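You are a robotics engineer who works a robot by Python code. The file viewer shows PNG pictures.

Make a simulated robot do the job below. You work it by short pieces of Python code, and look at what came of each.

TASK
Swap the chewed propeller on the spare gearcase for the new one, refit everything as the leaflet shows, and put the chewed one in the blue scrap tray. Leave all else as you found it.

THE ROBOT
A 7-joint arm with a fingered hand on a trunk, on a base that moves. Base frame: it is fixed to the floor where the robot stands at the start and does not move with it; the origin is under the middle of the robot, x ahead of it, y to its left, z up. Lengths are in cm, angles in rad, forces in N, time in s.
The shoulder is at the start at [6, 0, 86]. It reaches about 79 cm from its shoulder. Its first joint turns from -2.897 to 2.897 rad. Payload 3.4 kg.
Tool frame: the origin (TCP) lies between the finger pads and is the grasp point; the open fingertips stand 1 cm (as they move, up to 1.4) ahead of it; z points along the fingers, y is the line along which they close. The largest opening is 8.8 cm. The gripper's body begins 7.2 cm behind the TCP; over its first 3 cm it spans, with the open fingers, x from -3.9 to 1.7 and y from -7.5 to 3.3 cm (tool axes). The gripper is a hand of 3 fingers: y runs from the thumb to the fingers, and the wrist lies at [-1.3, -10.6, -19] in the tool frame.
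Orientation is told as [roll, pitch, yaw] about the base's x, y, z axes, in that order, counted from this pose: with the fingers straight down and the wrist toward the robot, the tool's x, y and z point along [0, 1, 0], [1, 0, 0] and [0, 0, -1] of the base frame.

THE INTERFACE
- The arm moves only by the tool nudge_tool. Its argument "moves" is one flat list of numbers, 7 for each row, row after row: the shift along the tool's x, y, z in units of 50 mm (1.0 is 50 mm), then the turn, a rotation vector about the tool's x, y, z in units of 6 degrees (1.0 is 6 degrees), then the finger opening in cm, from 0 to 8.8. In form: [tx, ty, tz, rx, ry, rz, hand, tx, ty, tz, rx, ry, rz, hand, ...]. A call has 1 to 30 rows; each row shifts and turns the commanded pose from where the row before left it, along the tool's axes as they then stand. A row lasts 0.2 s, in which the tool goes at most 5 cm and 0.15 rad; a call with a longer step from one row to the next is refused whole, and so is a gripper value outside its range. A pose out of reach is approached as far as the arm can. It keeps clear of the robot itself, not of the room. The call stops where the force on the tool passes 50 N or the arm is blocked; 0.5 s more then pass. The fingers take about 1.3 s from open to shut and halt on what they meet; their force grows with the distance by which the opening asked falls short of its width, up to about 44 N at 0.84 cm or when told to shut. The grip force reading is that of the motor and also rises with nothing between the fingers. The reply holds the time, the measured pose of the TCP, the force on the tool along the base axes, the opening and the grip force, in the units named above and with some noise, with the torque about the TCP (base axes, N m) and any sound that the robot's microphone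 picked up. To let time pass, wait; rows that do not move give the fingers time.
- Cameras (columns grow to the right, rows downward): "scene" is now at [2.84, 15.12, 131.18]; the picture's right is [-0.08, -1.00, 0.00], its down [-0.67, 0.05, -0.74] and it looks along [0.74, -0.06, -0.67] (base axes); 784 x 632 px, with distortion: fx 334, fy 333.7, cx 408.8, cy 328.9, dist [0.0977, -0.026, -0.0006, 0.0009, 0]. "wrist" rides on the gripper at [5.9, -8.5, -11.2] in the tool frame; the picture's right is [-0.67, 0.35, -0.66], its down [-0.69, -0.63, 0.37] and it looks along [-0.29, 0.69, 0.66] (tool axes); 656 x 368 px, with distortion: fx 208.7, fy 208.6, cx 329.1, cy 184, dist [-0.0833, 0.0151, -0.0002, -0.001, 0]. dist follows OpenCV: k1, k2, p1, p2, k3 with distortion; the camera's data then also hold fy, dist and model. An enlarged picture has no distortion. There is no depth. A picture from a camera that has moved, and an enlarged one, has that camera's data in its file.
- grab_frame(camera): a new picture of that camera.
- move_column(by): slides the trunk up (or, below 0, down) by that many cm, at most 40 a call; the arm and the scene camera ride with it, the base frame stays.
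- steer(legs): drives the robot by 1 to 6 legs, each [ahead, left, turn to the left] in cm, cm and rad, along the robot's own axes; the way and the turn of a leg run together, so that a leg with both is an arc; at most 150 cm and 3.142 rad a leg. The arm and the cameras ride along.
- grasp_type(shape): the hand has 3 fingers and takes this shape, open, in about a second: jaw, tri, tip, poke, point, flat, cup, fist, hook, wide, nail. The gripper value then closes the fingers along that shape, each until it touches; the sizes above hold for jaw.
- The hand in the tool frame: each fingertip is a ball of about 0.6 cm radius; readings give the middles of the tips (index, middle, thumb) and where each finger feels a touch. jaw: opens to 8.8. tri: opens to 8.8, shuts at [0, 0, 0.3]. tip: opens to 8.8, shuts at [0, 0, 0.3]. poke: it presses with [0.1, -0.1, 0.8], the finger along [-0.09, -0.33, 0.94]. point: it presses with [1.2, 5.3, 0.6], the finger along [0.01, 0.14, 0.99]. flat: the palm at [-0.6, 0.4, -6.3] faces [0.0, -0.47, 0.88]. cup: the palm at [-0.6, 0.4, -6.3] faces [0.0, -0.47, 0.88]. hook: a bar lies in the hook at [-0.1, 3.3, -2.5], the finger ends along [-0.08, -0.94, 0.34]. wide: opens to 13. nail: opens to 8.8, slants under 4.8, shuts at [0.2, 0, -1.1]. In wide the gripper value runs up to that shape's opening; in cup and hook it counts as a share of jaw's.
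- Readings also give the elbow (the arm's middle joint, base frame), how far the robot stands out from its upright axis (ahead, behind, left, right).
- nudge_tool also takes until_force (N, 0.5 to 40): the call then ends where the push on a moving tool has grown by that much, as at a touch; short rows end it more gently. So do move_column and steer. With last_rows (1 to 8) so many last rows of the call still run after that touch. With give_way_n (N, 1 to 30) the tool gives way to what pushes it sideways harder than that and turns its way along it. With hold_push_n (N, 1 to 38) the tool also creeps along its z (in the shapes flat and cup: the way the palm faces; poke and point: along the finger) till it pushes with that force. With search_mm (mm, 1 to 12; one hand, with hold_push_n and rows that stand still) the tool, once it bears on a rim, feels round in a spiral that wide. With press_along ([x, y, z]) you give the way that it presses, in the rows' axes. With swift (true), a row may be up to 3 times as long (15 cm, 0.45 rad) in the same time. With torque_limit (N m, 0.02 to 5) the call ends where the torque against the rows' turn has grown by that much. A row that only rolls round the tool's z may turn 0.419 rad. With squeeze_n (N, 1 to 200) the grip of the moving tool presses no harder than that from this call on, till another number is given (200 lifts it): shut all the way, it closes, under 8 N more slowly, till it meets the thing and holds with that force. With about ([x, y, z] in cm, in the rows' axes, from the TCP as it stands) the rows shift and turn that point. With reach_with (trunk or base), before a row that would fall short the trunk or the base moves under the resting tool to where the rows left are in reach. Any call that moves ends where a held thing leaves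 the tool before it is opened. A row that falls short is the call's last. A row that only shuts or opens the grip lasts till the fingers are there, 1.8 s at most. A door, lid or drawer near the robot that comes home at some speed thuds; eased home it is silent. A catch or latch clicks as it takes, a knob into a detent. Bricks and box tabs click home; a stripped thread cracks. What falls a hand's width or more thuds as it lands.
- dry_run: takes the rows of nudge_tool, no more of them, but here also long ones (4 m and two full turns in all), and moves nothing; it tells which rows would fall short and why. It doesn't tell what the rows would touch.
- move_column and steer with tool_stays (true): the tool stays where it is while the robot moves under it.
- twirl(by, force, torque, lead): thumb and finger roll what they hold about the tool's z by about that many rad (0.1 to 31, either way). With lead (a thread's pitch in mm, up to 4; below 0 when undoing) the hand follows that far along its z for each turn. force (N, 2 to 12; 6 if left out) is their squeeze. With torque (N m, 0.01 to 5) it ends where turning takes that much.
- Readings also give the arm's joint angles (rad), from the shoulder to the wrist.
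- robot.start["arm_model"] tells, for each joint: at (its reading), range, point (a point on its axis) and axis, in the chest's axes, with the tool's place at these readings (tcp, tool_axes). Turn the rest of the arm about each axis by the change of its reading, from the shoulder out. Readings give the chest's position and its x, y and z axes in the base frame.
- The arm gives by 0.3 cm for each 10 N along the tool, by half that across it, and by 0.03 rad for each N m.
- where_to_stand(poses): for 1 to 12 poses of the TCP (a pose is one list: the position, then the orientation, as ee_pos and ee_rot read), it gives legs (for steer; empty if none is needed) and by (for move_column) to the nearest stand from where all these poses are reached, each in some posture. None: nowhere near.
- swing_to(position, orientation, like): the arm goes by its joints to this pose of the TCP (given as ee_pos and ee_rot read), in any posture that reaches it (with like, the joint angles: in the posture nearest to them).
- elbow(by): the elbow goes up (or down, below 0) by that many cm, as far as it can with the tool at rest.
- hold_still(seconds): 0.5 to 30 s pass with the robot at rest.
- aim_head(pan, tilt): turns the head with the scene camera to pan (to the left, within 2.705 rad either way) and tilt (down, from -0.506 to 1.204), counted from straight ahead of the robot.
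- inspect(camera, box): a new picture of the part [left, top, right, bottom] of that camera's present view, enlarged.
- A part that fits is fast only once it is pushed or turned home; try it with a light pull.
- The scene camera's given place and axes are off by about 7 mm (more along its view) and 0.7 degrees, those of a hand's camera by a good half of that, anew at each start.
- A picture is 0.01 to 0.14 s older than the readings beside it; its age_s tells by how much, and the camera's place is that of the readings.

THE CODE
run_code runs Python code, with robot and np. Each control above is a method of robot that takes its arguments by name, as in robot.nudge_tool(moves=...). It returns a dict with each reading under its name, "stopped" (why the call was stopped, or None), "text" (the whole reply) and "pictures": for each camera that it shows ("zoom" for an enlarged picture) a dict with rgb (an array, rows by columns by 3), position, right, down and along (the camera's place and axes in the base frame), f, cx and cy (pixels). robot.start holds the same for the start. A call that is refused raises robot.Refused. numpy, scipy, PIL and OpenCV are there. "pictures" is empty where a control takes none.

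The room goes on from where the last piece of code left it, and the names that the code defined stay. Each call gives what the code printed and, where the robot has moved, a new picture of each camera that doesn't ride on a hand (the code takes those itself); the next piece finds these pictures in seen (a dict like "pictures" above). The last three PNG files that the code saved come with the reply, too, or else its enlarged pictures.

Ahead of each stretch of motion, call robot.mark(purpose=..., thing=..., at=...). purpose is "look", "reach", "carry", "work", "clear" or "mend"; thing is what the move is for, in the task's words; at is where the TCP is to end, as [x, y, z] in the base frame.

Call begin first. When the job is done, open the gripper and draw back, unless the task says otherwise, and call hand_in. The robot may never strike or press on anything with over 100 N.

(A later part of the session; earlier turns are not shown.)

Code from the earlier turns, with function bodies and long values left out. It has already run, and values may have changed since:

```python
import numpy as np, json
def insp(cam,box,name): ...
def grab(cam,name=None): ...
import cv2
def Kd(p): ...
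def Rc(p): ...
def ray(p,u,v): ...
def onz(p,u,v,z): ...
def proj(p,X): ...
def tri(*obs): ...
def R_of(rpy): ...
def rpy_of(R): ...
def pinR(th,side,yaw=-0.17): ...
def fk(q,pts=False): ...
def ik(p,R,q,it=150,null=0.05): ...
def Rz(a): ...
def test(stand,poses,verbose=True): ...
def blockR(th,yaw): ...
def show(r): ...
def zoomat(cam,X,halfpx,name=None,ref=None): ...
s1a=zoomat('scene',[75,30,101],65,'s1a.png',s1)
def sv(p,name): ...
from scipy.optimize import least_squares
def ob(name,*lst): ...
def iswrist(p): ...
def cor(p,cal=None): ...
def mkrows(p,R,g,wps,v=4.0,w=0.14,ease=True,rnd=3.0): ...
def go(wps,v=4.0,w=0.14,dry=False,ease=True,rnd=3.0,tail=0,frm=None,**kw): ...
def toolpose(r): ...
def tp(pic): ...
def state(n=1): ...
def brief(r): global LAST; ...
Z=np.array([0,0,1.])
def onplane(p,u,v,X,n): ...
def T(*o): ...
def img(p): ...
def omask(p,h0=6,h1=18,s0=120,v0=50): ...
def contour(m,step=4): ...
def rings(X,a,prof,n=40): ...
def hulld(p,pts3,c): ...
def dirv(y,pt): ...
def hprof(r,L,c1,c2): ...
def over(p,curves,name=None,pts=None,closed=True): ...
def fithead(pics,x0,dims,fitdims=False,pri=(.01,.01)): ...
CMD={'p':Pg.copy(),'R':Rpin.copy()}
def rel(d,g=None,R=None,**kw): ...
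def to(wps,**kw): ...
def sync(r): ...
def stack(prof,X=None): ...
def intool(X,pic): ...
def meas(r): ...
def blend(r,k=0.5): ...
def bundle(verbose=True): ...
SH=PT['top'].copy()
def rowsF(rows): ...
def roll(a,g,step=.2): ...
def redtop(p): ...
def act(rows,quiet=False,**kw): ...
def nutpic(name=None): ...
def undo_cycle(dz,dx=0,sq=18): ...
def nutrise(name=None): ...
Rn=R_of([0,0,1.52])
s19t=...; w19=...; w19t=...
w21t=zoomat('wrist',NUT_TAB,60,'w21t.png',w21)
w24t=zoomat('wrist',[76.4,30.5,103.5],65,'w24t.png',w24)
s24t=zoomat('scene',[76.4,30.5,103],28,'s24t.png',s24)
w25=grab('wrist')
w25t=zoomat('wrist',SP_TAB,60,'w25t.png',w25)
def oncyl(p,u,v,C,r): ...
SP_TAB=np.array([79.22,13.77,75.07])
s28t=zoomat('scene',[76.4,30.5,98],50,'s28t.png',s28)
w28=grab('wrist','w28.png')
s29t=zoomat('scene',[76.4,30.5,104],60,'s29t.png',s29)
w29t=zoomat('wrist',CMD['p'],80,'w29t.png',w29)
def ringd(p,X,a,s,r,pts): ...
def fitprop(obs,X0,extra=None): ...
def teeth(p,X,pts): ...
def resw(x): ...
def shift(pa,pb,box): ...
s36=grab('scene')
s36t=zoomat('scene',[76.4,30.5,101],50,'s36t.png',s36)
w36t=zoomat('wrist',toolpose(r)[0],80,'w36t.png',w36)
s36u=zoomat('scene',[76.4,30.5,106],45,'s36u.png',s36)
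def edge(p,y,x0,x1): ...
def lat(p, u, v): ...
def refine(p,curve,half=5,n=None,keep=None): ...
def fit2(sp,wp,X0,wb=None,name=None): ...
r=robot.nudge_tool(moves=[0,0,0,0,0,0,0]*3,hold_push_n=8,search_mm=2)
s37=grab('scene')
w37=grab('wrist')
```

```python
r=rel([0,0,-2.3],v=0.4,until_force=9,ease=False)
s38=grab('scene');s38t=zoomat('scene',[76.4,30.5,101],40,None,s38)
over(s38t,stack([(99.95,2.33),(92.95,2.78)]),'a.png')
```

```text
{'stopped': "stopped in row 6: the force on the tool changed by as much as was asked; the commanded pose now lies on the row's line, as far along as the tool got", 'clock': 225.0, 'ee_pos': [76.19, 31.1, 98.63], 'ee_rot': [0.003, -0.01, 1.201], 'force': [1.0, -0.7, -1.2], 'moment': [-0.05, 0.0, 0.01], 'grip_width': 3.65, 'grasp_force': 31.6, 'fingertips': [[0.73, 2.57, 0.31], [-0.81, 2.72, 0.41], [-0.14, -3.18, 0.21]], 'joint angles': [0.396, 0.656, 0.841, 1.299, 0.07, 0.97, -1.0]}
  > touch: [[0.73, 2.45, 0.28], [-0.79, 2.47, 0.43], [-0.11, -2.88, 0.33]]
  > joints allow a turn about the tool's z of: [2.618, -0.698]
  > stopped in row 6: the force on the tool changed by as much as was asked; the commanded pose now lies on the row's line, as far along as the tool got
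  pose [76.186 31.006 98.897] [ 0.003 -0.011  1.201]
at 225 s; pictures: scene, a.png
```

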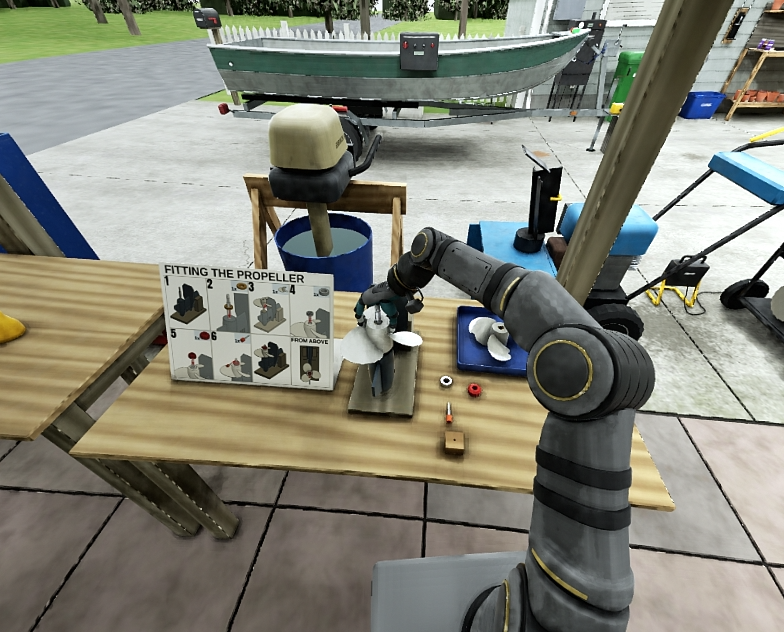

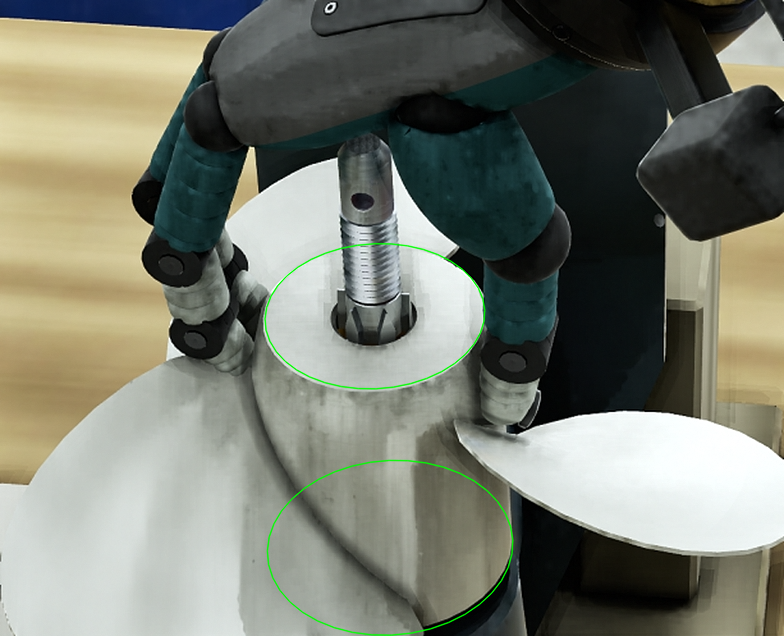

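```python
robot.mark(purpose='clear',thing='new propeller',at=[76.3,30.8,108])
r=act([[0,0,0,0,0,0,7.2]],quiet=True)
CMD['p'],CMD['R']=meas(r)
robot.mark(purpose='reach',thing='spacer',at=list(SP_TAB))
wp=[([76.25,30.9,108],),([76.8,26,108.5],None,6.5),([79,14,104],Rn,4.8),([79.22,13.8,90],None,4.6),([79.22,13.8,76.5],None,4.6)]
r=to(wp,rnd=2.2)
w39=grab('wrist');w39t=zoomat('wrist',SP_TAB,60,None,w39)
def fitring(p,X0,r,half=(14,6,3),keep=None,name=None):
    x=np.array(X0,float)
    for h in half:
        pts=refine(p,rings(x,Z,[(0,r)],40)[0],h,keep=keep)
        s=least_squares(lambda y:ringd(p,[y[0],y[1],x[2]],Z,0,r,pts),x[:2],x_scale=.1,diff_step=1e-4,loss='soft_l1');x[:2]=s.x
    if name: over(p,rings(x,Z,[(0,r)]),name,pts)
    return x
print(onplane(w25t,324,235,[0,0,75.03],Z),intool(onplane(w25t,324,235,[0,0,75.03],Z),w25))
xs=fitring(w39t,[79.25,13.65,75.03],.9,name='a.png');print(xs,intool(xs,w39))
s39=grab('scene');s39t=zoomat('scene',[76.4,30.5,97],65,'s39t.png',s39)
```

```text
226.9 None [76.18, 31.05, 98.58] [0.003, -0.012, 1.201] F [0.2, -0.2, -0.6] [0.38, 0.24, -0.14] M [0.01, 0.03, -0.01] 7.31 []
{'stopped': None, 'clock': 231.6, 'ee_pos': [79.43, 13.95, 76.48], 'ee_rot': [-0.004, -0.003, 1.517], 'force': [-0.6, -0.2, -0.4], 'moment': [-0.03, 0.02, 0.04], 'grip_width': 4.61, 'grasp_force': 0.1, 'fingertips': [[0.68, 2.85, 0.4], [-0.77, 2.82, 0.31], [0.02, -3.01, 0.23]], 'joint angles': [0.511, 1.281, 0.703, 0.923, -0.035, 1.152, -1.733]}
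  > joints allow a turn about the tool's z of: [3.491, -0.175]
  pose [79.508 13.864 76.461] [-0.003 -0.002  1.516]
[79.589 13.647 75.03 ] [-0.415  0.008  0.123]
[79.321 13.576 75.03 ] [ 0.175 -0.301  1.43 ]
at 232 s; pictures: scene, a.png, s39t.png
```

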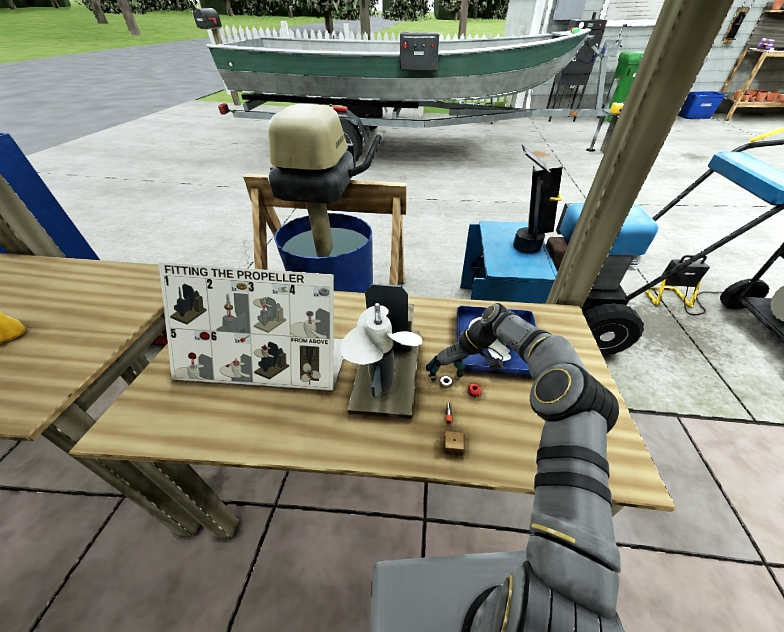

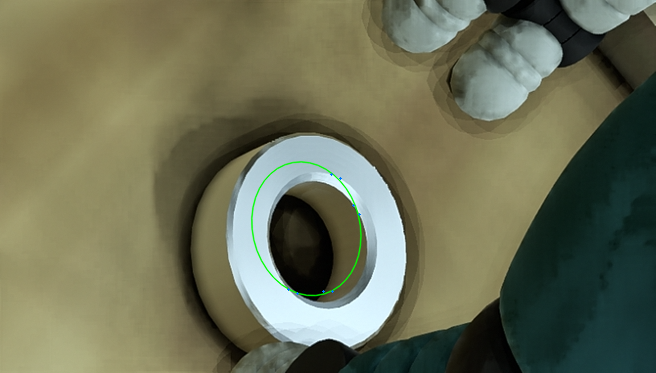

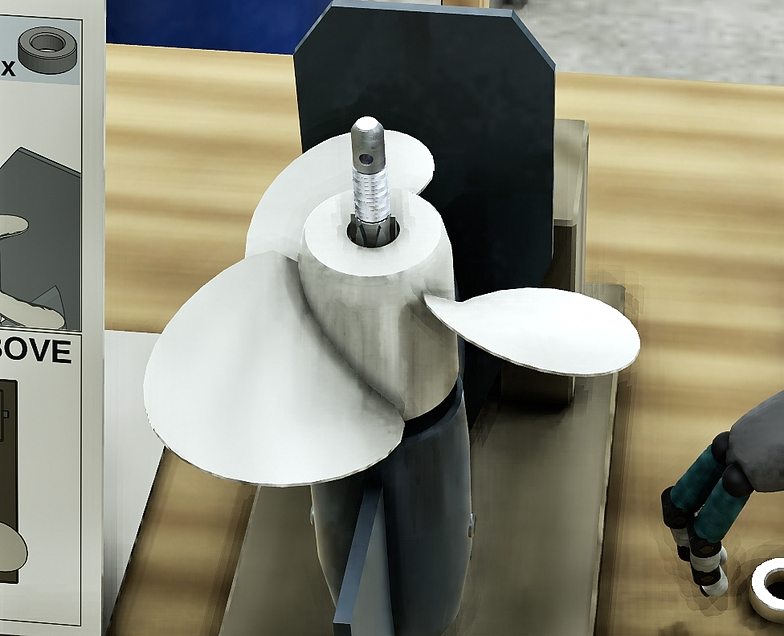

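```python
s39s=zoomat('scene',[78,10.5,75],32,'s39s.png',s39)
for z in (75.0,75.1,75.2):
    X=onplane(w39t,322,240,[0,0,z],Z);print(X,intool(X,w39),proj(cor(s39s),X))
```

```text
[79.617 13.568 75.   ] [-0.121 -0.292  1.461] [[211.468 220.851]]
[79.566 13.509 75.1  ] [-0.073 -0.353  1.361] [[214.874 219.679]]
[79.515 13.451 75.2  ] [-0.026 -0.414  1.26 ] [[218.289 218.504]]
at 232 s; pictures: s39s.png
```

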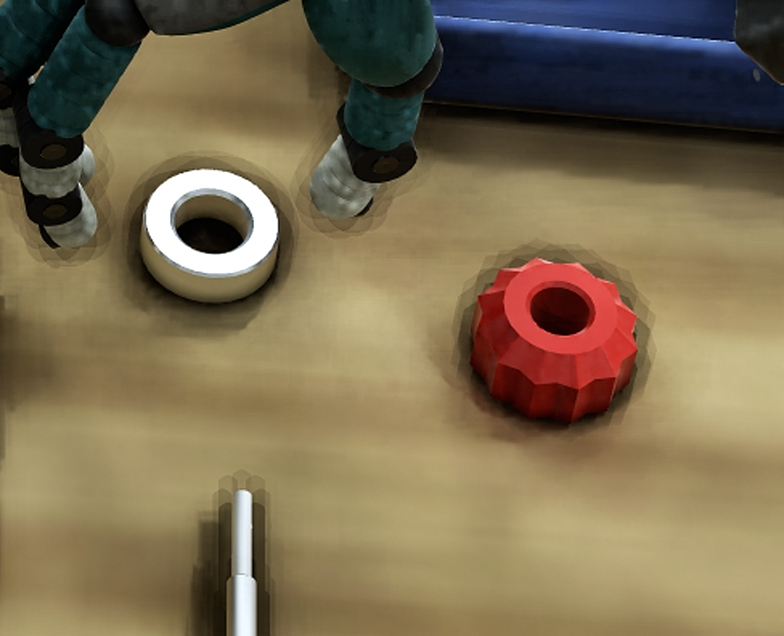

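```python
r=rel(CMD['R']@np.array([-0.08,-0.22,1.42]),g=4.1,v=0.45,until_force=3,ease=False)
robot.mark(purpose='carry',thing='spacer',at=[76.2,30.65,100.9])
r=act([[0,0,0,0,0,0,0]],squeeze_n=10)
p=CMD['p']
r=to([([p[0],p[1],90],),([79,14.5,103.5],),([76.6,26,107.4],),([76.2,30.65,107.3],),([76.2,30.65,106.2],)],rnd=2.0,v=3.6)
w40=grab('wrist');s40=grab('scene')
w40t=zoomat('wrist',[76.4,30.5,103.5],65,'w40t.png',w40)
s40t=zoomat('scene',[76.4,30.5,104.5],28,'s40t.png',s40)
```

```text
{'stopped': None, 'clock': 233.0, 'ee_pos': [79.3, 13.81, 75.14], 'ee_rot': [-0.004, -0.003, 1.517], 'force': [0.9, -0.9, 0.5], 'moment': [-0.01, -0.03, -0.03], 'grip_width': 4.06, 'grasp_force': 0.1, 'fingertips': [[0.66, 2.65, 0.44], [-0.79, 2.66, 0.37], [0.03, -2.79, 0.3]], 'joint angles': [0.508, 1.312, 0.696, 0.901, -0.038, 1.147, -1.749]}
  > joints allow a turn about the tool's z of: [3.491, -0.175]
  pose [79.54  13.597 75.329] [-0.003 -0.004  1.516]
{'stopped': None, 'clock': 234.4, 'ee_pos': [79.31, 13.8, 75.12], 'ee_rot': [-0.004, -0.003, 1.517], 'force': [-0.3, 0.2, -0.4], 'moment': [0.02, 0.0, -0.02], 'grip_width': 2.47, 'grasp_force': 9.6, 'fingertips': [[0.74, 1.67, 0.33], [-0.75, 1.71, 0.32], [0.02, -1.9, 0.22]], 'joint angles': [0.508, 1.312, 0.696, 0.901, -0.038, 1.147, -1.751]}
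  > mean force: [0.18, 0.14, -0.22]
  > touch: [[0.55, 1.42, 0.32], [-0.59, 1.38, 0.34], [0.1, -1.47, 0.29]]
  > joints allow a turn about the tool's z of: [3.491, -0.175]
  pose [79.556 13.584 75.31 ] [-0.004 -0.003  1.516]
{'stopped': None, 'clock': 238.1, 'ee_pos': [76.22, 30.91, 106.3], 'ee_rot': [-0.004, -0.001, 1.518], 'force': [0.5, -0.2, 0.6], 'moment': [0.05, 0.02, 0.02], 'grip_width': 2.43, 'grasp_force': 9.9, 'fingertips': [[0.74, 1.67, 0.33], [-0.75, 1.71, 0.32], [0.02, -1.9, 0.22]], 'joint angles': [0.183, 0.805, 0.777, 0.74, 0.061, 1.485, -1.178]}
  > touch: [[0.53, 1.35, 0.38], [-0.62, 1.42, 0.32], [0.13, -1.53, 0.18]]
  > joints allow a turn about the tool's z of: [2.618, -0.175]
  pose [ 76.323  30.602 106.273] [-0.004 -0.001  1.516]
at 238 s; pictures: scene, w40t.png, s40t.png
```

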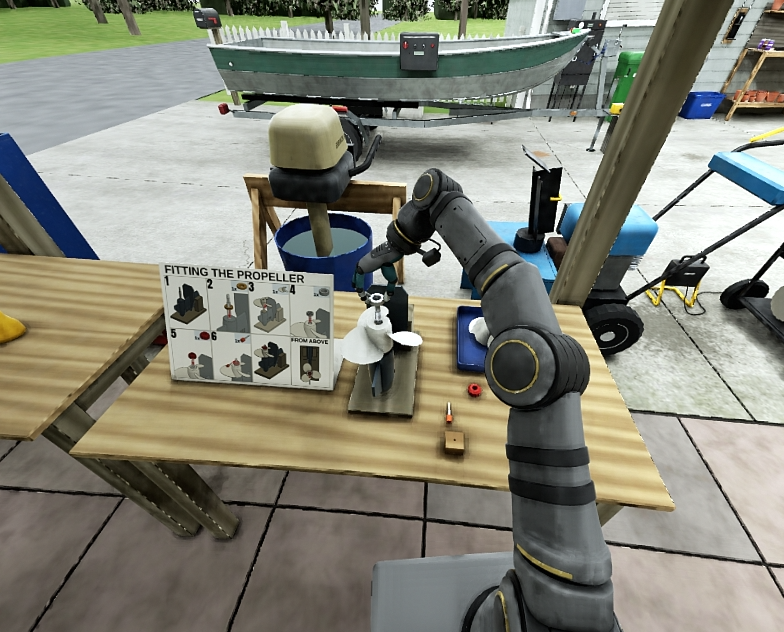

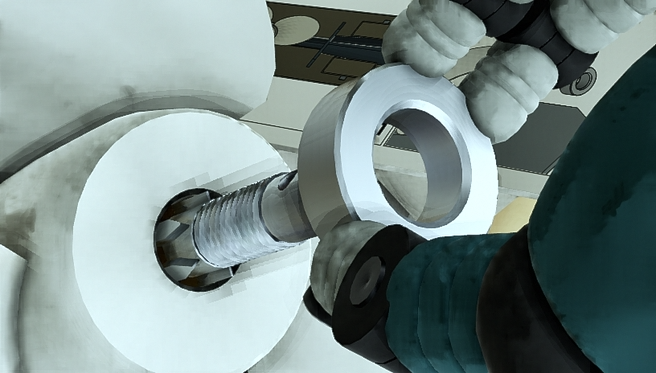

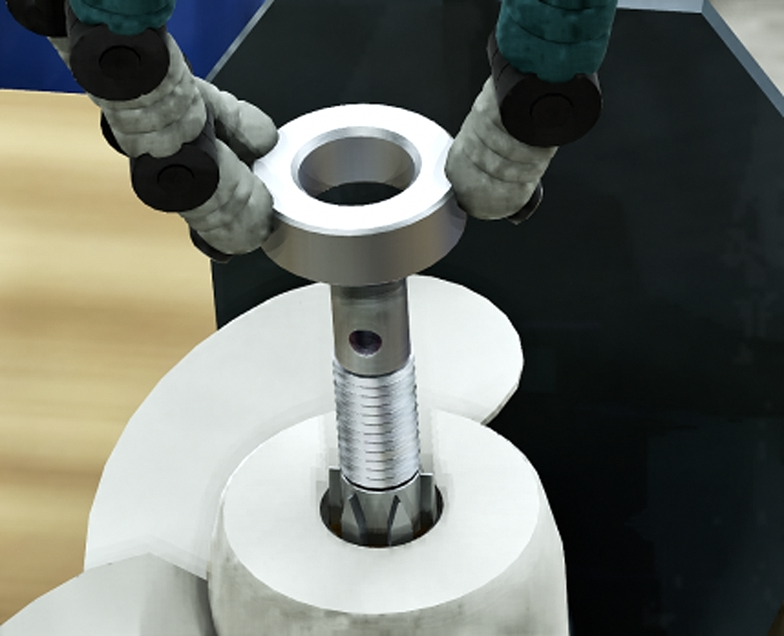

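```python
def wfix(p,u,v,X):
    """copy of a wrist picture's camera, shifted so that pixel (u,v) looks at the known point X"""
    q=dict(cor(p));o,w=ray(q,u,v);d=np.array(X)-o;e=d-(d@w)*w;q['position']=o+e;return q,e
q,e=wfix(w40t,196,239,[SH[0],SH[1],99.95]);print(e)
X=T((q,421,164),(s40t,356,166));print(X,X[0]-SH,proj(cor(s40t),[[SH[0],SH[1],99.95],[SH[0],SH[1],X[0][2]]]))
q,e=wfix(w24t,189,235,[SH[0],SH[1],99.95]);print(e)
X2=T((q,425,168),(s24t,349,65));print(X2,X2[0]-SH)
```

```text
[0.056 0.118 0.07 ]
(array([ 76.48,  30.7 , 106.15]), [0.03, 0.03]) [0.154 0.085 1.562] [[382.553 502.352]
 [360.769 170.566]]
[0.24  0.101 0.126]
(array([ 76.62,  30.61, 106.37]), [0.06, 0.06]) [ 0.294 -0.005  1.782]
at 238 s; pictures: none, as the robot has not moved
```

```python
r=rel([-0.05,-0.08,-4.3],v=0.9,until_force=3)
w41=grab('wrist');s41=grab('scene')
w41t=zoomat('wrist',[76.4,30.5,102.5],65,'w41t.png',w41)
s41t=zoomat('scene',[76.4,30.5,103],28,'s41t.png',s41)
```

```text
{'stopped': None, 'clock': 240.5, 'ee_pos': [76.3, 30.83, 101.92], 'ee_rot': [-0.004, -0.001, 1.517], 'force': [-0.3, 0.4, 0.7], 'moment': [0.03, -0.04, 0.0], 'grip_width': 2.38, 'grasp_force': 10.0, 'fingertips': [[0.74, 1.67, 0.33], [-0.75, 1.71, 0.32], [0.13, -1.86, 0.11]], 'joint angles': [0.258, 0.78, 0.785, 0.949, 0.087, 1.335, -1.239]}
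  > touch: [[0.43, 1.38, 0.36], [-0.61, 1.29, 0.26], [0.07, -1.47, 0.19]]
  > joints allow a turn about the tool's z of: [2.793, -0.349]
  pose [ 76.081  30.761 102.007] [-0.004 -0.005  1.517]
at 241 s; pictures: scene, w41t.png, s41t.png
```

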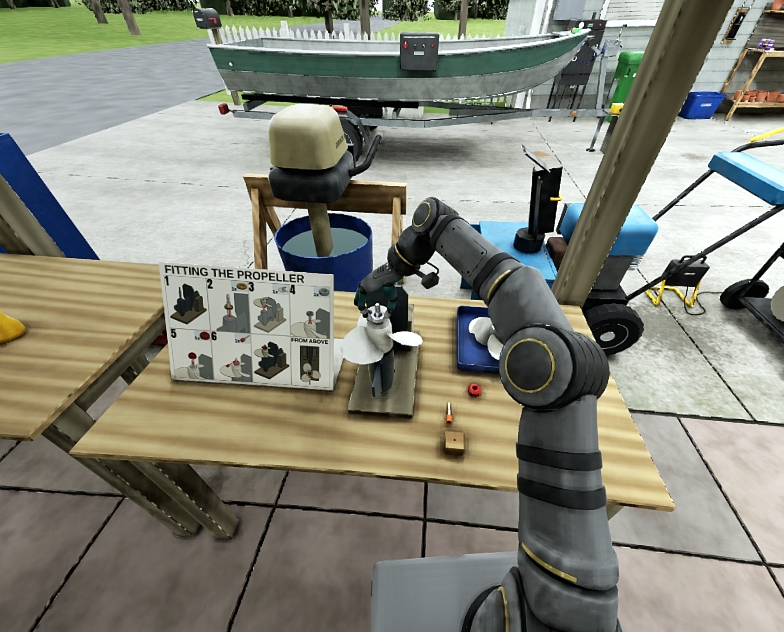

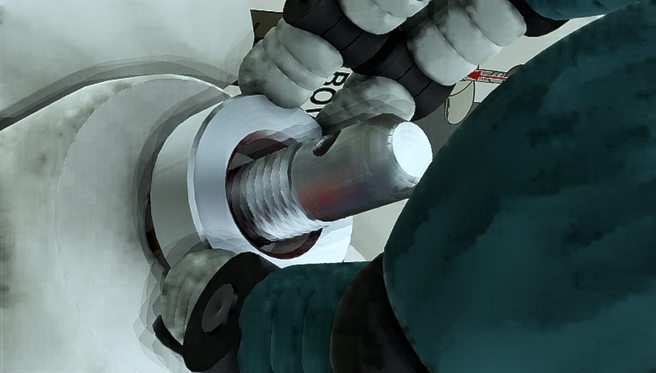

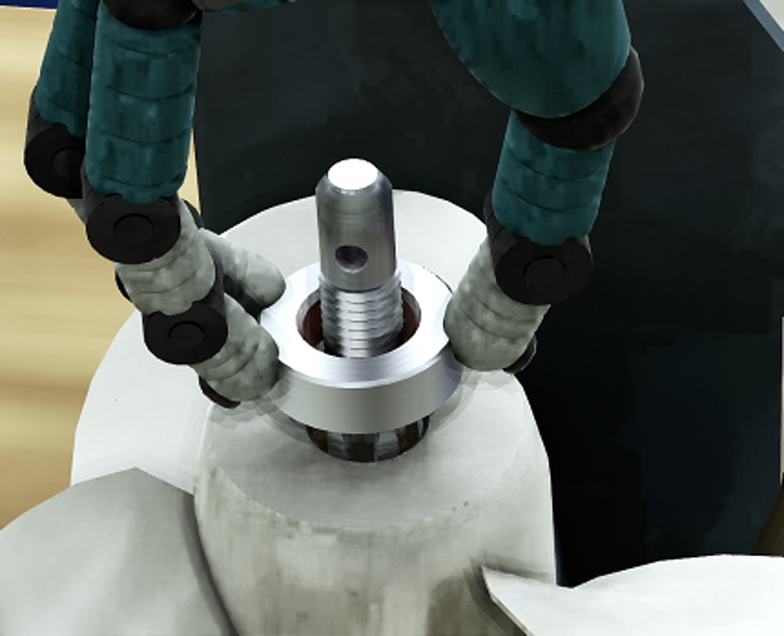

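```python
q,e=wfix(w41t,411,150,SH);print(e)
X=T((q,277,195),(s41t,358,319));d=X[0]-SH;print(X,d)
dd=np.clip(-d[:2],-.12,.12)
r=to([(CMD['p']+[dd[0],dd[1],-0.2],),(CMD['p']+[dd[0],dd[1],-1.3],)],v=0.25,until_force=3.5,ease=False,rnd=0)
s42=grab('scene');s42t=zoomat('scene',[76.4,30.5,103],28,None,s42)
over(s42t,stack([(100.85,1.42),(99.95,1.5)]),'a.png')
```

```text
[ 0.159 -0.082  0.046]
(array([ 76.34,  30.68, 101.88]), [0.01, 0.01]) [ 0.014  0.065 -2.708]
{'stopped': "stopped in row 6: the force on the tool changed by as much as was asked; the commanded pose now lies on the row's line, as far along as the tool got", 'clock': 242.6, 'ee_pos': [76.19, 30.85, 100.87], 'ee_rot': [-0.004, -0.001, 1.517], 'force': [-0.5, -1.3, -0.6], 'moment': [-0.02, -0.01, 0.0], 'grip_width': 2.32, 'grasp_force': 10.6, 'fingertips': [[0.66, 1.57, 0.31], [-0.75, 1.71, 0.32], [-0.01, -1.9, 0.25]], 'joint angles': [0.271, 0.78, 0.784, 0.99, 0.089, 1.302, -1.251]}
  > touch: [[0.45, 1.3, 0.28], [-0.62, 1.28, 0.33], [0.19, -1.5, 0.17]]
  > joints allow a turn about the tool's z of: [2.967, -0.349]
  > stopped in row 6: the force on the tool changed by as much as was asked; the commanded pose now lies on the row's line, as far along as the tool got
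  pose [ 76.061  30.709 100.979] [-0.004 -0.003  1.516]
at 243 s; pictures: scene, a.png
```

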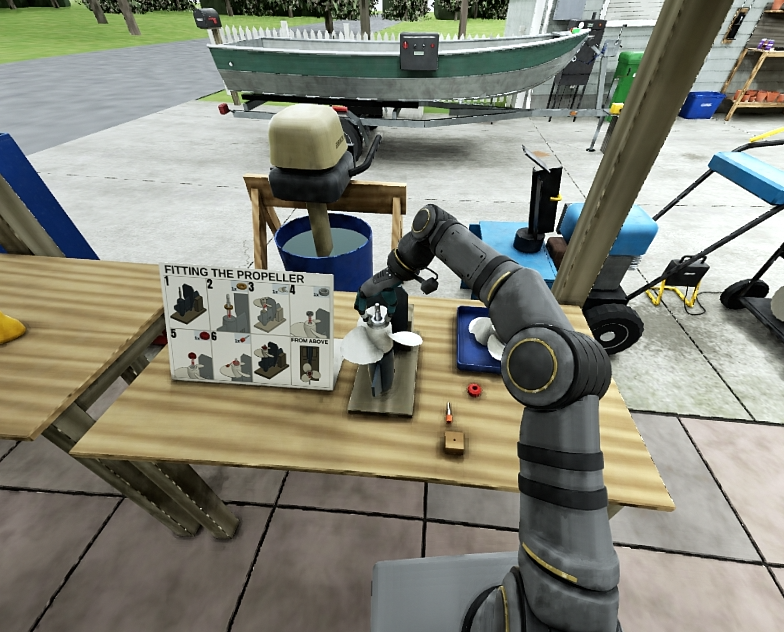

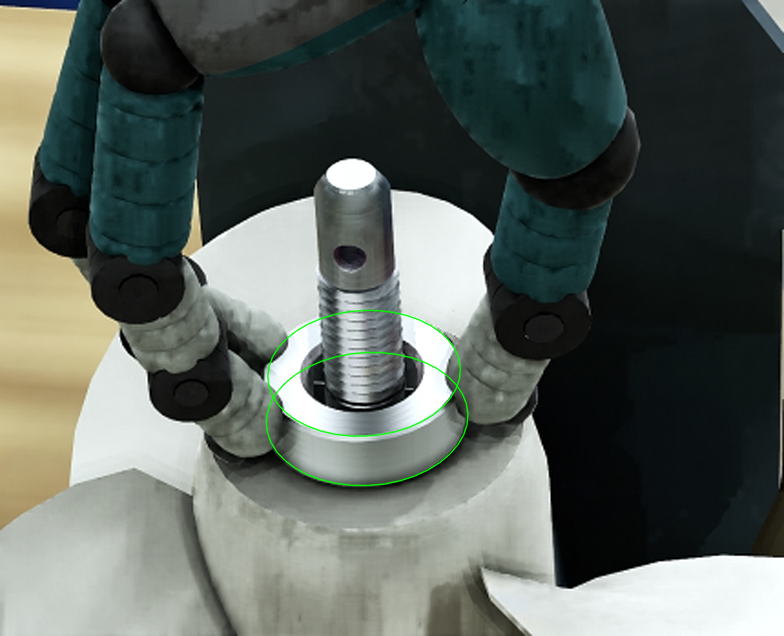

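```python
NUTP=onplane(s39s,560,305,[0,0,75.87],Z);print(NUTP,onplane(w21t,358,214,[0,0,75.87],Z))
robot.mark(purpose='clear',thing='spacer',at=[76.2,30.7,107])
r=act([[0,0,0,0,0,0,4.4]],quiet=True)
robot.mark(purpose='reach',thing='nut',at=[NUTP[0]-.12,NUTP[1],75.05])
p=CMD['p'];tx,ty=NUTP[0]-.12,NUTP[1]
r=to([([p[0],p[1],107.6],),([76.2,26,108],),([tx,10,103.5],None,4.9),([tx,ty,90],),([tx,ty,77.2],)],rnd=2.0)
w43=grab('wrist');w43t=zoomat('wrist',NUTP,60,'w43t.png',w43)
print(proj(cor(w43t),NUTP))
s43=grab('scene');s43t=zoomat('scene',[76.4,30.5,103],28,'s43t.png',s43)
```

```text
[76.215  6.702 75.87 ] [76.144  6.756 75.87 ]
243.9 None [76.18, 30.84, 100.82] [-0.004, -0.001, 1.517] F [-0.1, 0.7, -0.4] [0.07, -0.56, 0.16] M [0.01, -0.02, 0.02] 4.29 []
{'stopped': None, 'clock': 247.7, 'ee_pos': [76.15, 6.78, 77.15], 'ee_rot': [-0.004, -0.003, 1.517], 'force': [0.2, 0.6, 0.3], 'moment': [-0.01, 0.0, 0.01], 'grip_width': 4.78, 'grasp_force': 0.0, 'fingertips': [[0.85, 3.03, 0.31], [-0.69, 3.07, 0.27], [-0.02, -3.18, 0.34]], 'joint angles': [0.667, 1.187, 0.63, 1.052, 0.044, 1.189, -1.88]}
  > joints allow a turn about the tool's z of: [1.92, -0.524]
  pose [76.075  6.587 77.141] [-0.003 -0.002  1.516]
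[[309.967 208.543]]
at 248 s; pictures: scene, w43t.png, s43t.png
```

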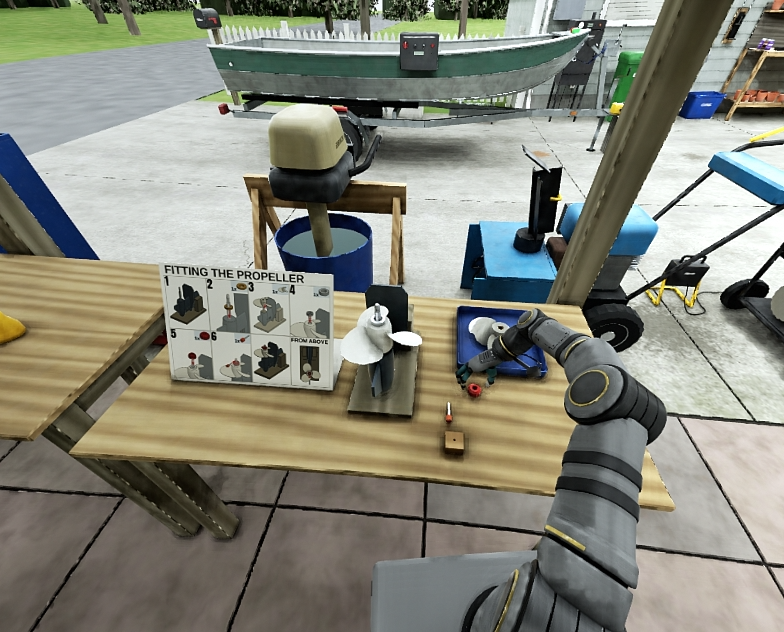

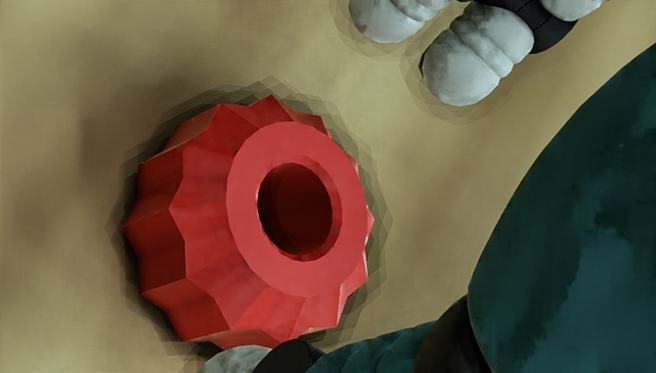

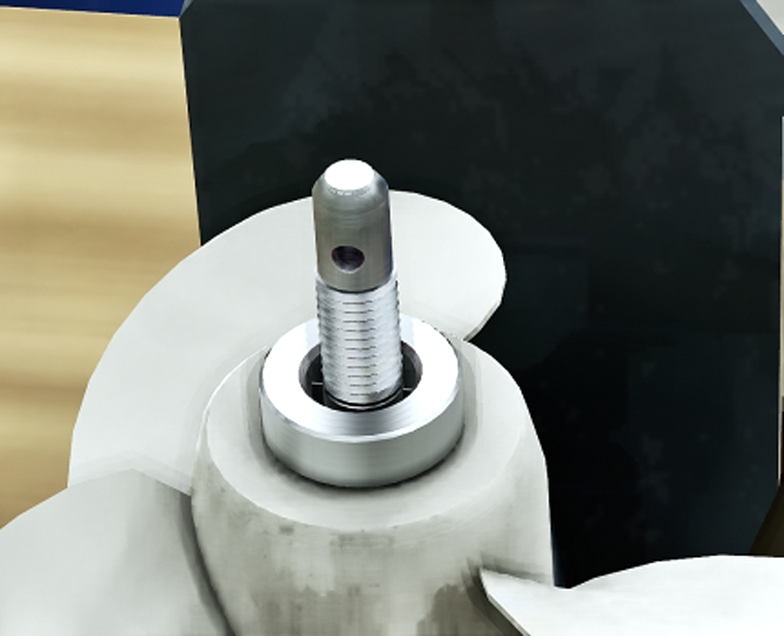

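```python
X=onplane(w43t,299,208,[0,0,75.87],Z);t=intool(X,w43);print(X,t)
d=np.clip(t[:2]-[-0.1,0.03],-.25,.25)
r=rel(CMD['R']@np.array([d[0],d[1],2.1]),g=4.5,v=0.55,until_force=3,ease=False)
robot.mark(purpose='carry',thing='nut',at=[76.2,30.65,102.5])
r=act([[0,0,0,0,0,0,0]],squeeze_n=18)
p=CMD['p']
r=to([([p[0],p[1],90],),([76.1,10,103.5],),([76.2,26,107.4],),([76.15,30.55,107.3],),([76.15,30.55,106.0],)],rnd=2.0,v=3.6)
w44=grab('wrist');s44=grab('scene')
w44t=zoomat('wrist',[76.4,30.5,104],65,'w44t.png',w44)
s44t=zoomat('scene',[76.4,30.5,104.5],28,'s44t.png',s44)
```

```text
[76.056  6.6   75.87 ] [0.023 0.01  1.271]
{'stopped': None, 'clock': 249.2, 'ee_pos': [76.07, 6.78, 74.98], 'ee_rot': [-0.004, -0.003, 1.517], 'force': [-0.2, -0.8, -1.0], 'moment': [-0.01, 0.02, 0.02], 'grip_width': 4.47, 'grasp_force': 0.0, 'fingertips': [[0.74, 2.78, 0.3], [-0.72, 2.88, 0.26], [-0.02, -2.87, 0.25]], 'joint angles': [0.661, 1.232, 0.62, 1.037, 0.037, 1.164, -1.901]}
  > joints allow a turn about the tool's z of: [1.92, -0.524]
  pose [75.957  6.631 75.034] [-0.003 -0.003  1.518]
{'stopped': None, 'clock': 250.7, 'ee_pos': [76.07, 6.78, 74.97], 'ee_rot': [-0.004, -0.003, 1.517], 'force': [-0.1, -0.5, 0.1], 'moment': [-0.01, 0.01, 0.02], 'grip_width': 2.55, 'grasp_force': 18.5, 'fingertips': [[0.77, 1.7, 0.31], [-0.79, 1.89, 0.3], [0.01, -1.81, 0.18]], 'joint angles': [0.661, 1.234, 0.62, 1.037, 0.037, 1.164, -1.901]}
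  > mean force: [-0.06, -0.12, 0.12]
  > touch: [[0.62, 1.43, 0.29], [-0.74, 1.59, 0.35], [-0.01, -1.54, 0.15]]
  > joints allow a turn about the tool's z of: [1.92, -0.524]
  pose [75.96   6.629 75.015] [-0.003 -0.003  1.517]
{'stopped': None, 'clock': 254.7, 'ee_pos': [76.25, 30.58, 105.83], 'ee_rot': [-0.004, -0.001, 1.517], 'force': [0.6, 0.0, 0.6], 'moment': [0.01, 0.0, -0.01], 'grip_width': 2.29, 'grasp_force': 18.5, 'fingertips': [[0.7, 1.65, 0.36], [-0.79, 1.89, 0.3], [0.01, -1.81, 0.18]], 'joint angles': [0.18, 0.785, 0.724, 0.775, 0.112, 1.466, -1.204]}
  > touch: [[0.54, 1.49, 0.33], [-0.68, 1.63, 0.33], [-0.03, -1.48, 0.29]]
  > joints allow a turn about the tool's z of: [2.793, -0.175]
  pose [ 76.294  30.637 105.765] [-0.001 -0.002  1.516]
at 255 s; pictures: scene, w44t.png, s44t.png
```

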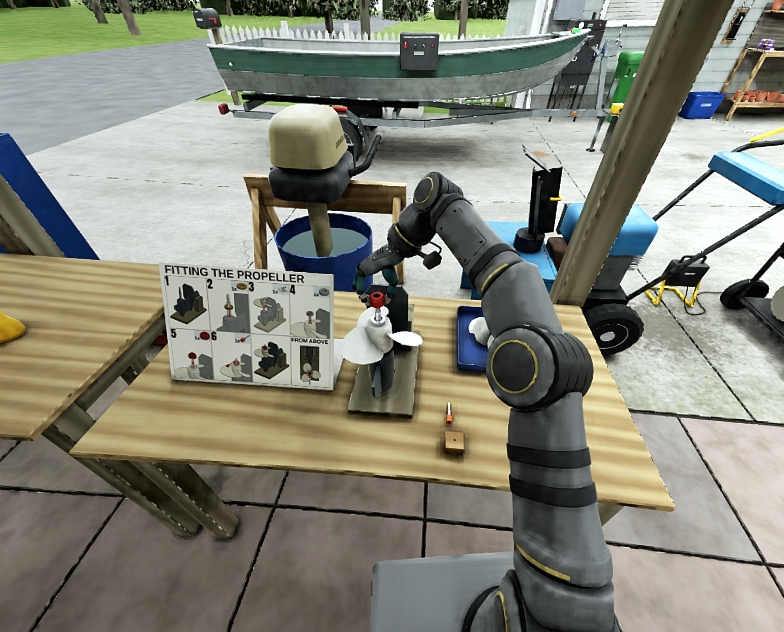

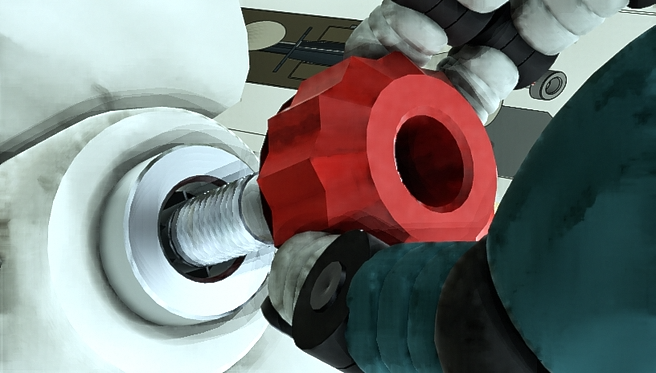

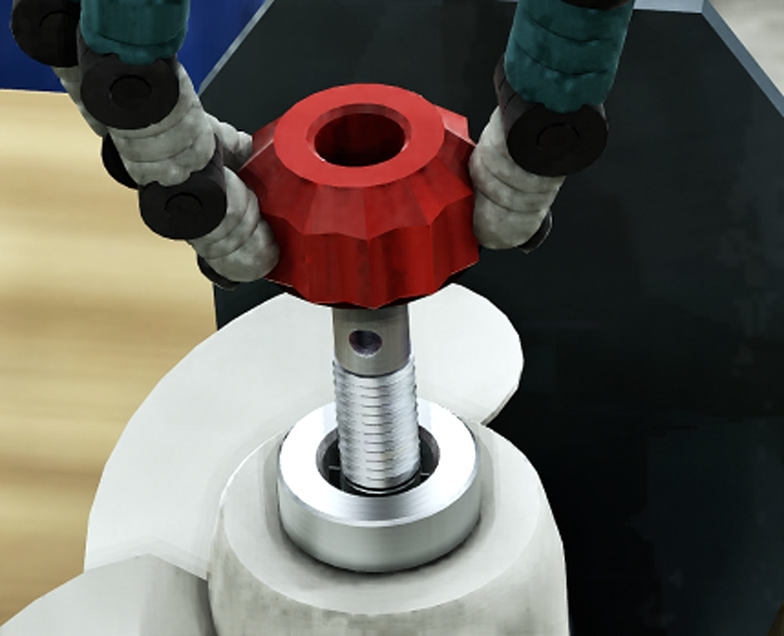

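```python
q,e=wfix(w44t,204,229,[SH[0]-.02,SH[1]+.04,100.85]);print(e)
X=T((q,433,158),(s44t,360,135));d=X[0]-SH;print(X,d,intool(X[0]-e,w44))
q2,e2=wfix(w19t,178,246,[SH[0],SH[1],100.85]);print(e2)
X2=T((q2,433,157),(s19t,343,6));print(X2,X2[0]-SH,intool(X2[0]-e2,w19))
prof=[(0,1.2),(0,.72),(-.62,1.8),(-1.75,1.8)]
over(s44t,rings(X[0],Z,prof),'a.png');over(q,rings(X[0],Z,prof),'b.png');over(q2,rings(X2[0],Z,prof),'c.png')
```

```text
[ 0.01  -0.039 -0.015]
(array([ 76.45,  30.59, 106.68]), [0.01, 0.01]) [ 0.124 -0.025  2.092] [-0.147  0.003 -0.93 ]
[-0.03  -0.041 -0.03 ]
(array([ 76.38,  30.62, 107.55]), [0.04, 0.04]) [0.054 0.005 2.962] [-0.003 -0.064 -1.065]
at 255 s; pictures: a.png, b.png, c.png
```

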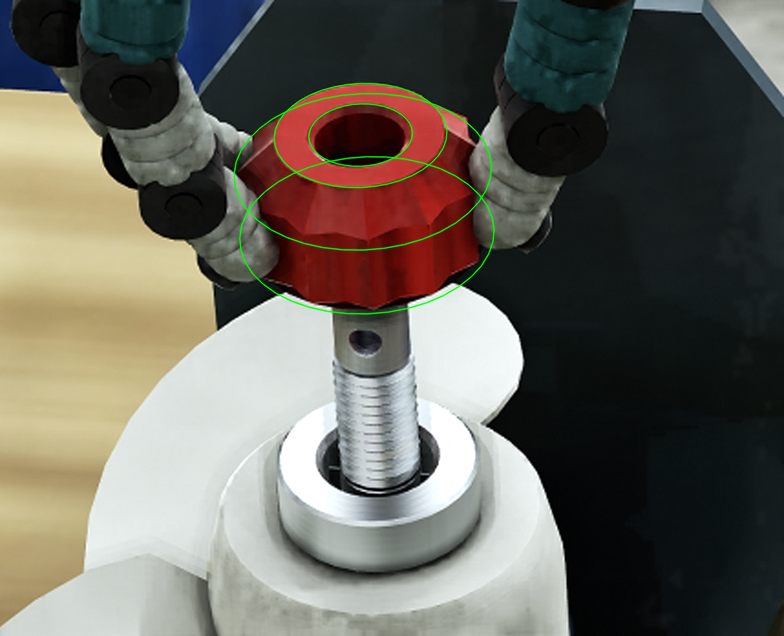

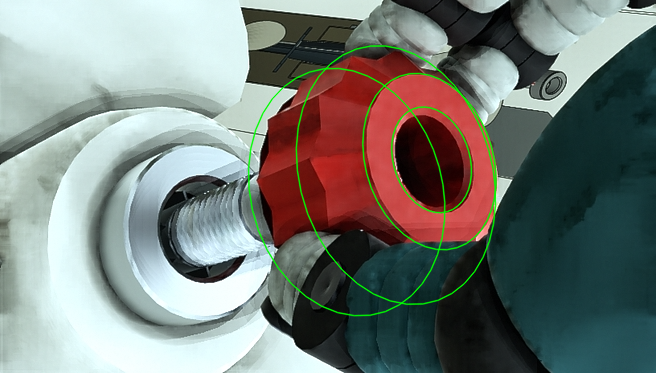

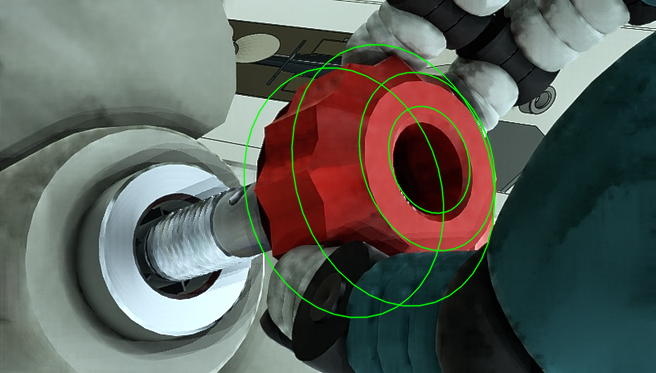

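```python
r=to([(CMD['p']+[-.06,.03,-0.3],),(CMD['p']+[-.06,.03,-3.7],)],v=0.4,until_force=3,ease=False,rnd=0)
s45=grab('scene');s45t=zoomat('scene',[76.4,30.5,103],28,'s45t.png',s45)
w45=grab('wrist');w45t=zoomat('wrist',[76.4,30.5,103],65,'w45t.png',w45)
print(nutrise()[1])
```

```text
{'stopped': "stopped in row 7: the force on the tool changed by as much as was asked; the commanded pose now lies on the row's line, as far along as the tool got", 'clock': 256.6, 'ee_pos': [76.19, 30.69, 104.01], 'ee_rot': [-0.004, -0.001, 1.518], 'force': [-2.1, 1.2, -1.3], 'moment': [0.01, -0.05, 0.03], 'grip_width': 2.29, 'grasp_force': 17.4, 'fingertips': [[0.77, 1.73, 0.28], [-0.76, 1.8, 0.3], [0.09, -1.98, 0.21]], 'joint angles': [0.211, 0.771, 0.728, 0.862, 0.124, 1.407, -1.232]}
  > touch: [[0.53, 1.4, 0.32], [-0.75, 1.48, 0.24], [-0.05, -1.53, 0.25]]
  > joints allow a turn about the tool's z of: [2.793, -0.175]
  > stopped in row 7: the force on the tool changed by as much as was asked; the commanded pose now lies on the row's line, as far along as the tool got
  pose [ 76.166  30.498 104.158] [-0.003 -0.002  1.518]
107.41176470588235
at 257 s; pictures: scene, s45t.png, w45t.png
```

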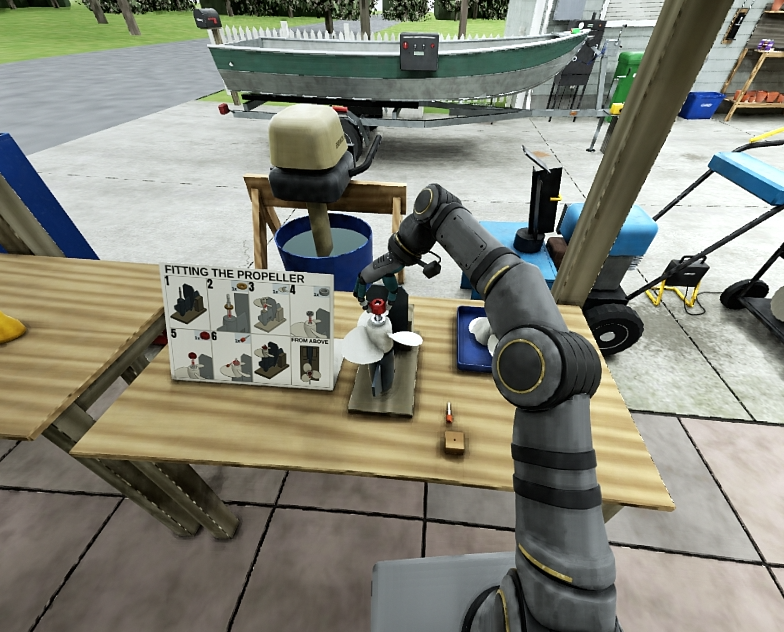

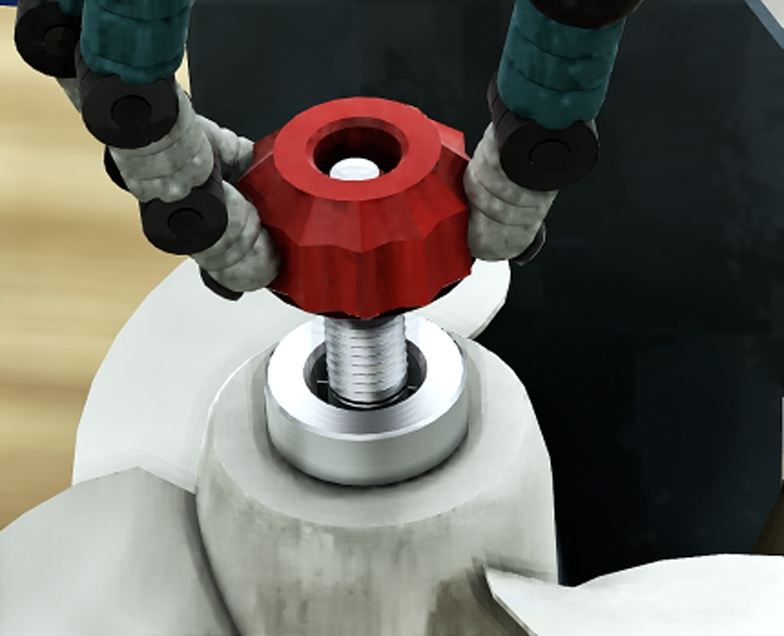

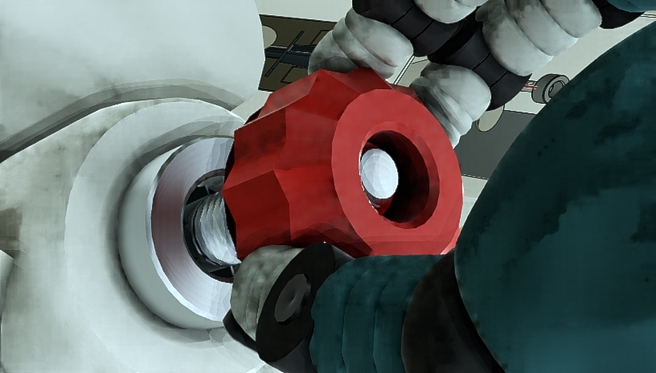

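```python
r=to([(CMD['p']+[-.1,.06,0],),(CMD['p']+[-.1,.06,-1.9],)],v=0.3,until_force=4,ease=False,rnd=0)
s46=grab('scene');s46t=zoomat('scene',[76.4,30.5,103],28,'s46t.png',s46)
w46=grab('wrist');w46t=zoomat('wrist',[76.4,30.5,103],65,'w46t.png',w46)
print(nutrise()[1])
```

```text
{'stopped': "stopped in row 5: the force on the tool changed by as much as was asked; the commanded pose now lies on the row's line, as far along as the tool got", 'clock': 258.2, 'ee_pos': [76.06, 30.58, 103.53], 'ee_rot': [-0.004, -0.001, 1.518], 'force': [-1.1, 1.2, -1.7], 'moment': [0.01, -0.01, -0.01], 'grip_width': 2.28, 'grasp_force': 18.0, 'fingertips': [[0.85, 1.6, 0.32], [-0.76, 1.8, 0.3], [0.04, -1.89, 0.15]], 'joint angles': [0.223, 0.761, 0.73, 0.899, 0.129, 1.384, -1.239]}
  > touch: [[0.57, 1.36, 0.27], [-0.78, 1.49, 0.34], [-0.1, -1.5, 0.22]]
  > joints allow a turn about the tool's z of: [2.793, -0.175]
  > stopped in row 5: the force on the tool changed by as much as was asked; the commanded pose now lies on the row's line, as far along as the tool got
  pose [ 76.09   30.524 103.574] [-0.004 -0.001  1.518]
135.73529411764707
at 258 s; pictures: scene, s46t.png, w46t.png
```

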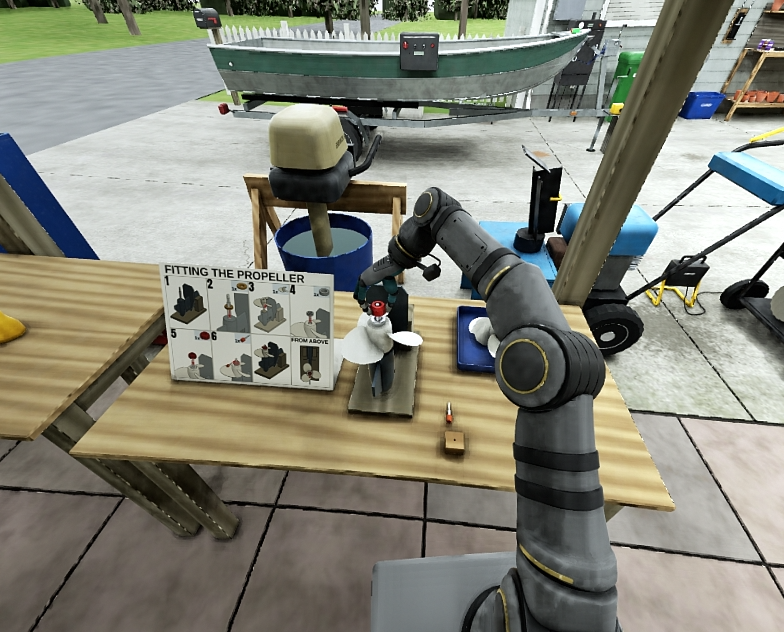

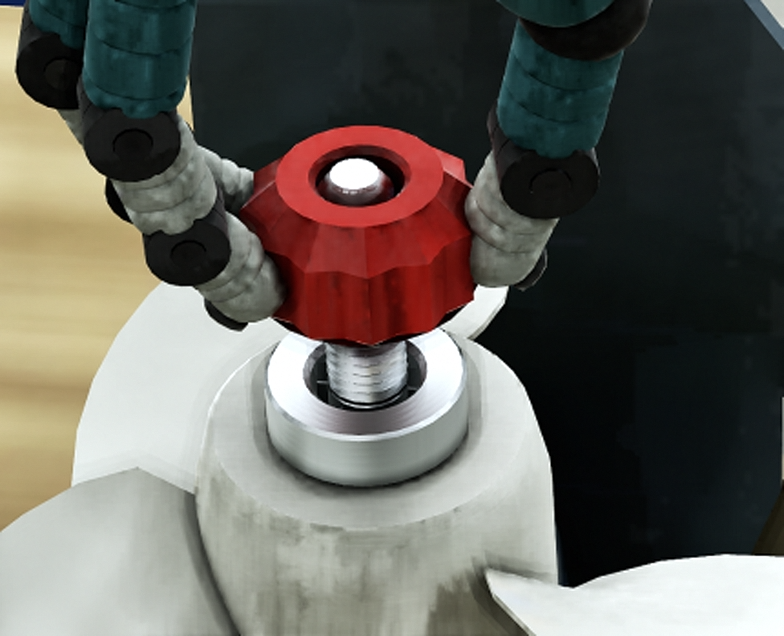

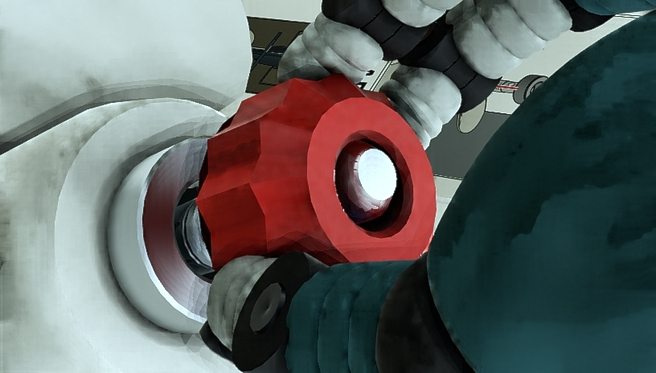

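```python
r=to([(CMD['p']+[-.04,.09,0],),(CMD['p']+[-.04,.09,-1.4],)],v=0.25,until_force=7,ease=False,rnd=0)
s47=grab('scene');s47t=zoomat('scene',[76.4,30.5,103],28,'s47t.png',s47)
w47=grab('wrist');w47t=zoomat('wrist',[76.4,30.5,103],65,'w47t.png',w47)
print(nutrise()[1])
```

```text
{'stopped': None, 'clock': 259.8, 'ee_pos': [75.93, 30.74, 102.56], 'ee_rot': [-0.007, -0.004, 1.518], 'force': [-0.7, 0.9, 6.1], 'moment': [0.03, -0.01, 0.02], 'grip_width': 2.33, 'grasp_force': 18.5, 'fingertips': [[0.85, 1.6, 0.32], [-0.79, 1.94, 0.34], [0.04, -1.89, 0.15]], 'joint angles': [0.241, 0.756, 0.731, 0.955, 0.136, 1.34, -1.258]}
  > touch: [[0.58, 1.3, 0.3], [-0.82, 1.53, 0.32], [-0.08, -1.47, 0.26]]
  > joints allow a turn about the tool's z of: [2.967, -0.349]
  pose [ 76.057  30.709 102.388] [-0.006 -0.003  1.519]
196.94117647058823
at 260 s; pictures: scene, s47t.png, w47t.png
```

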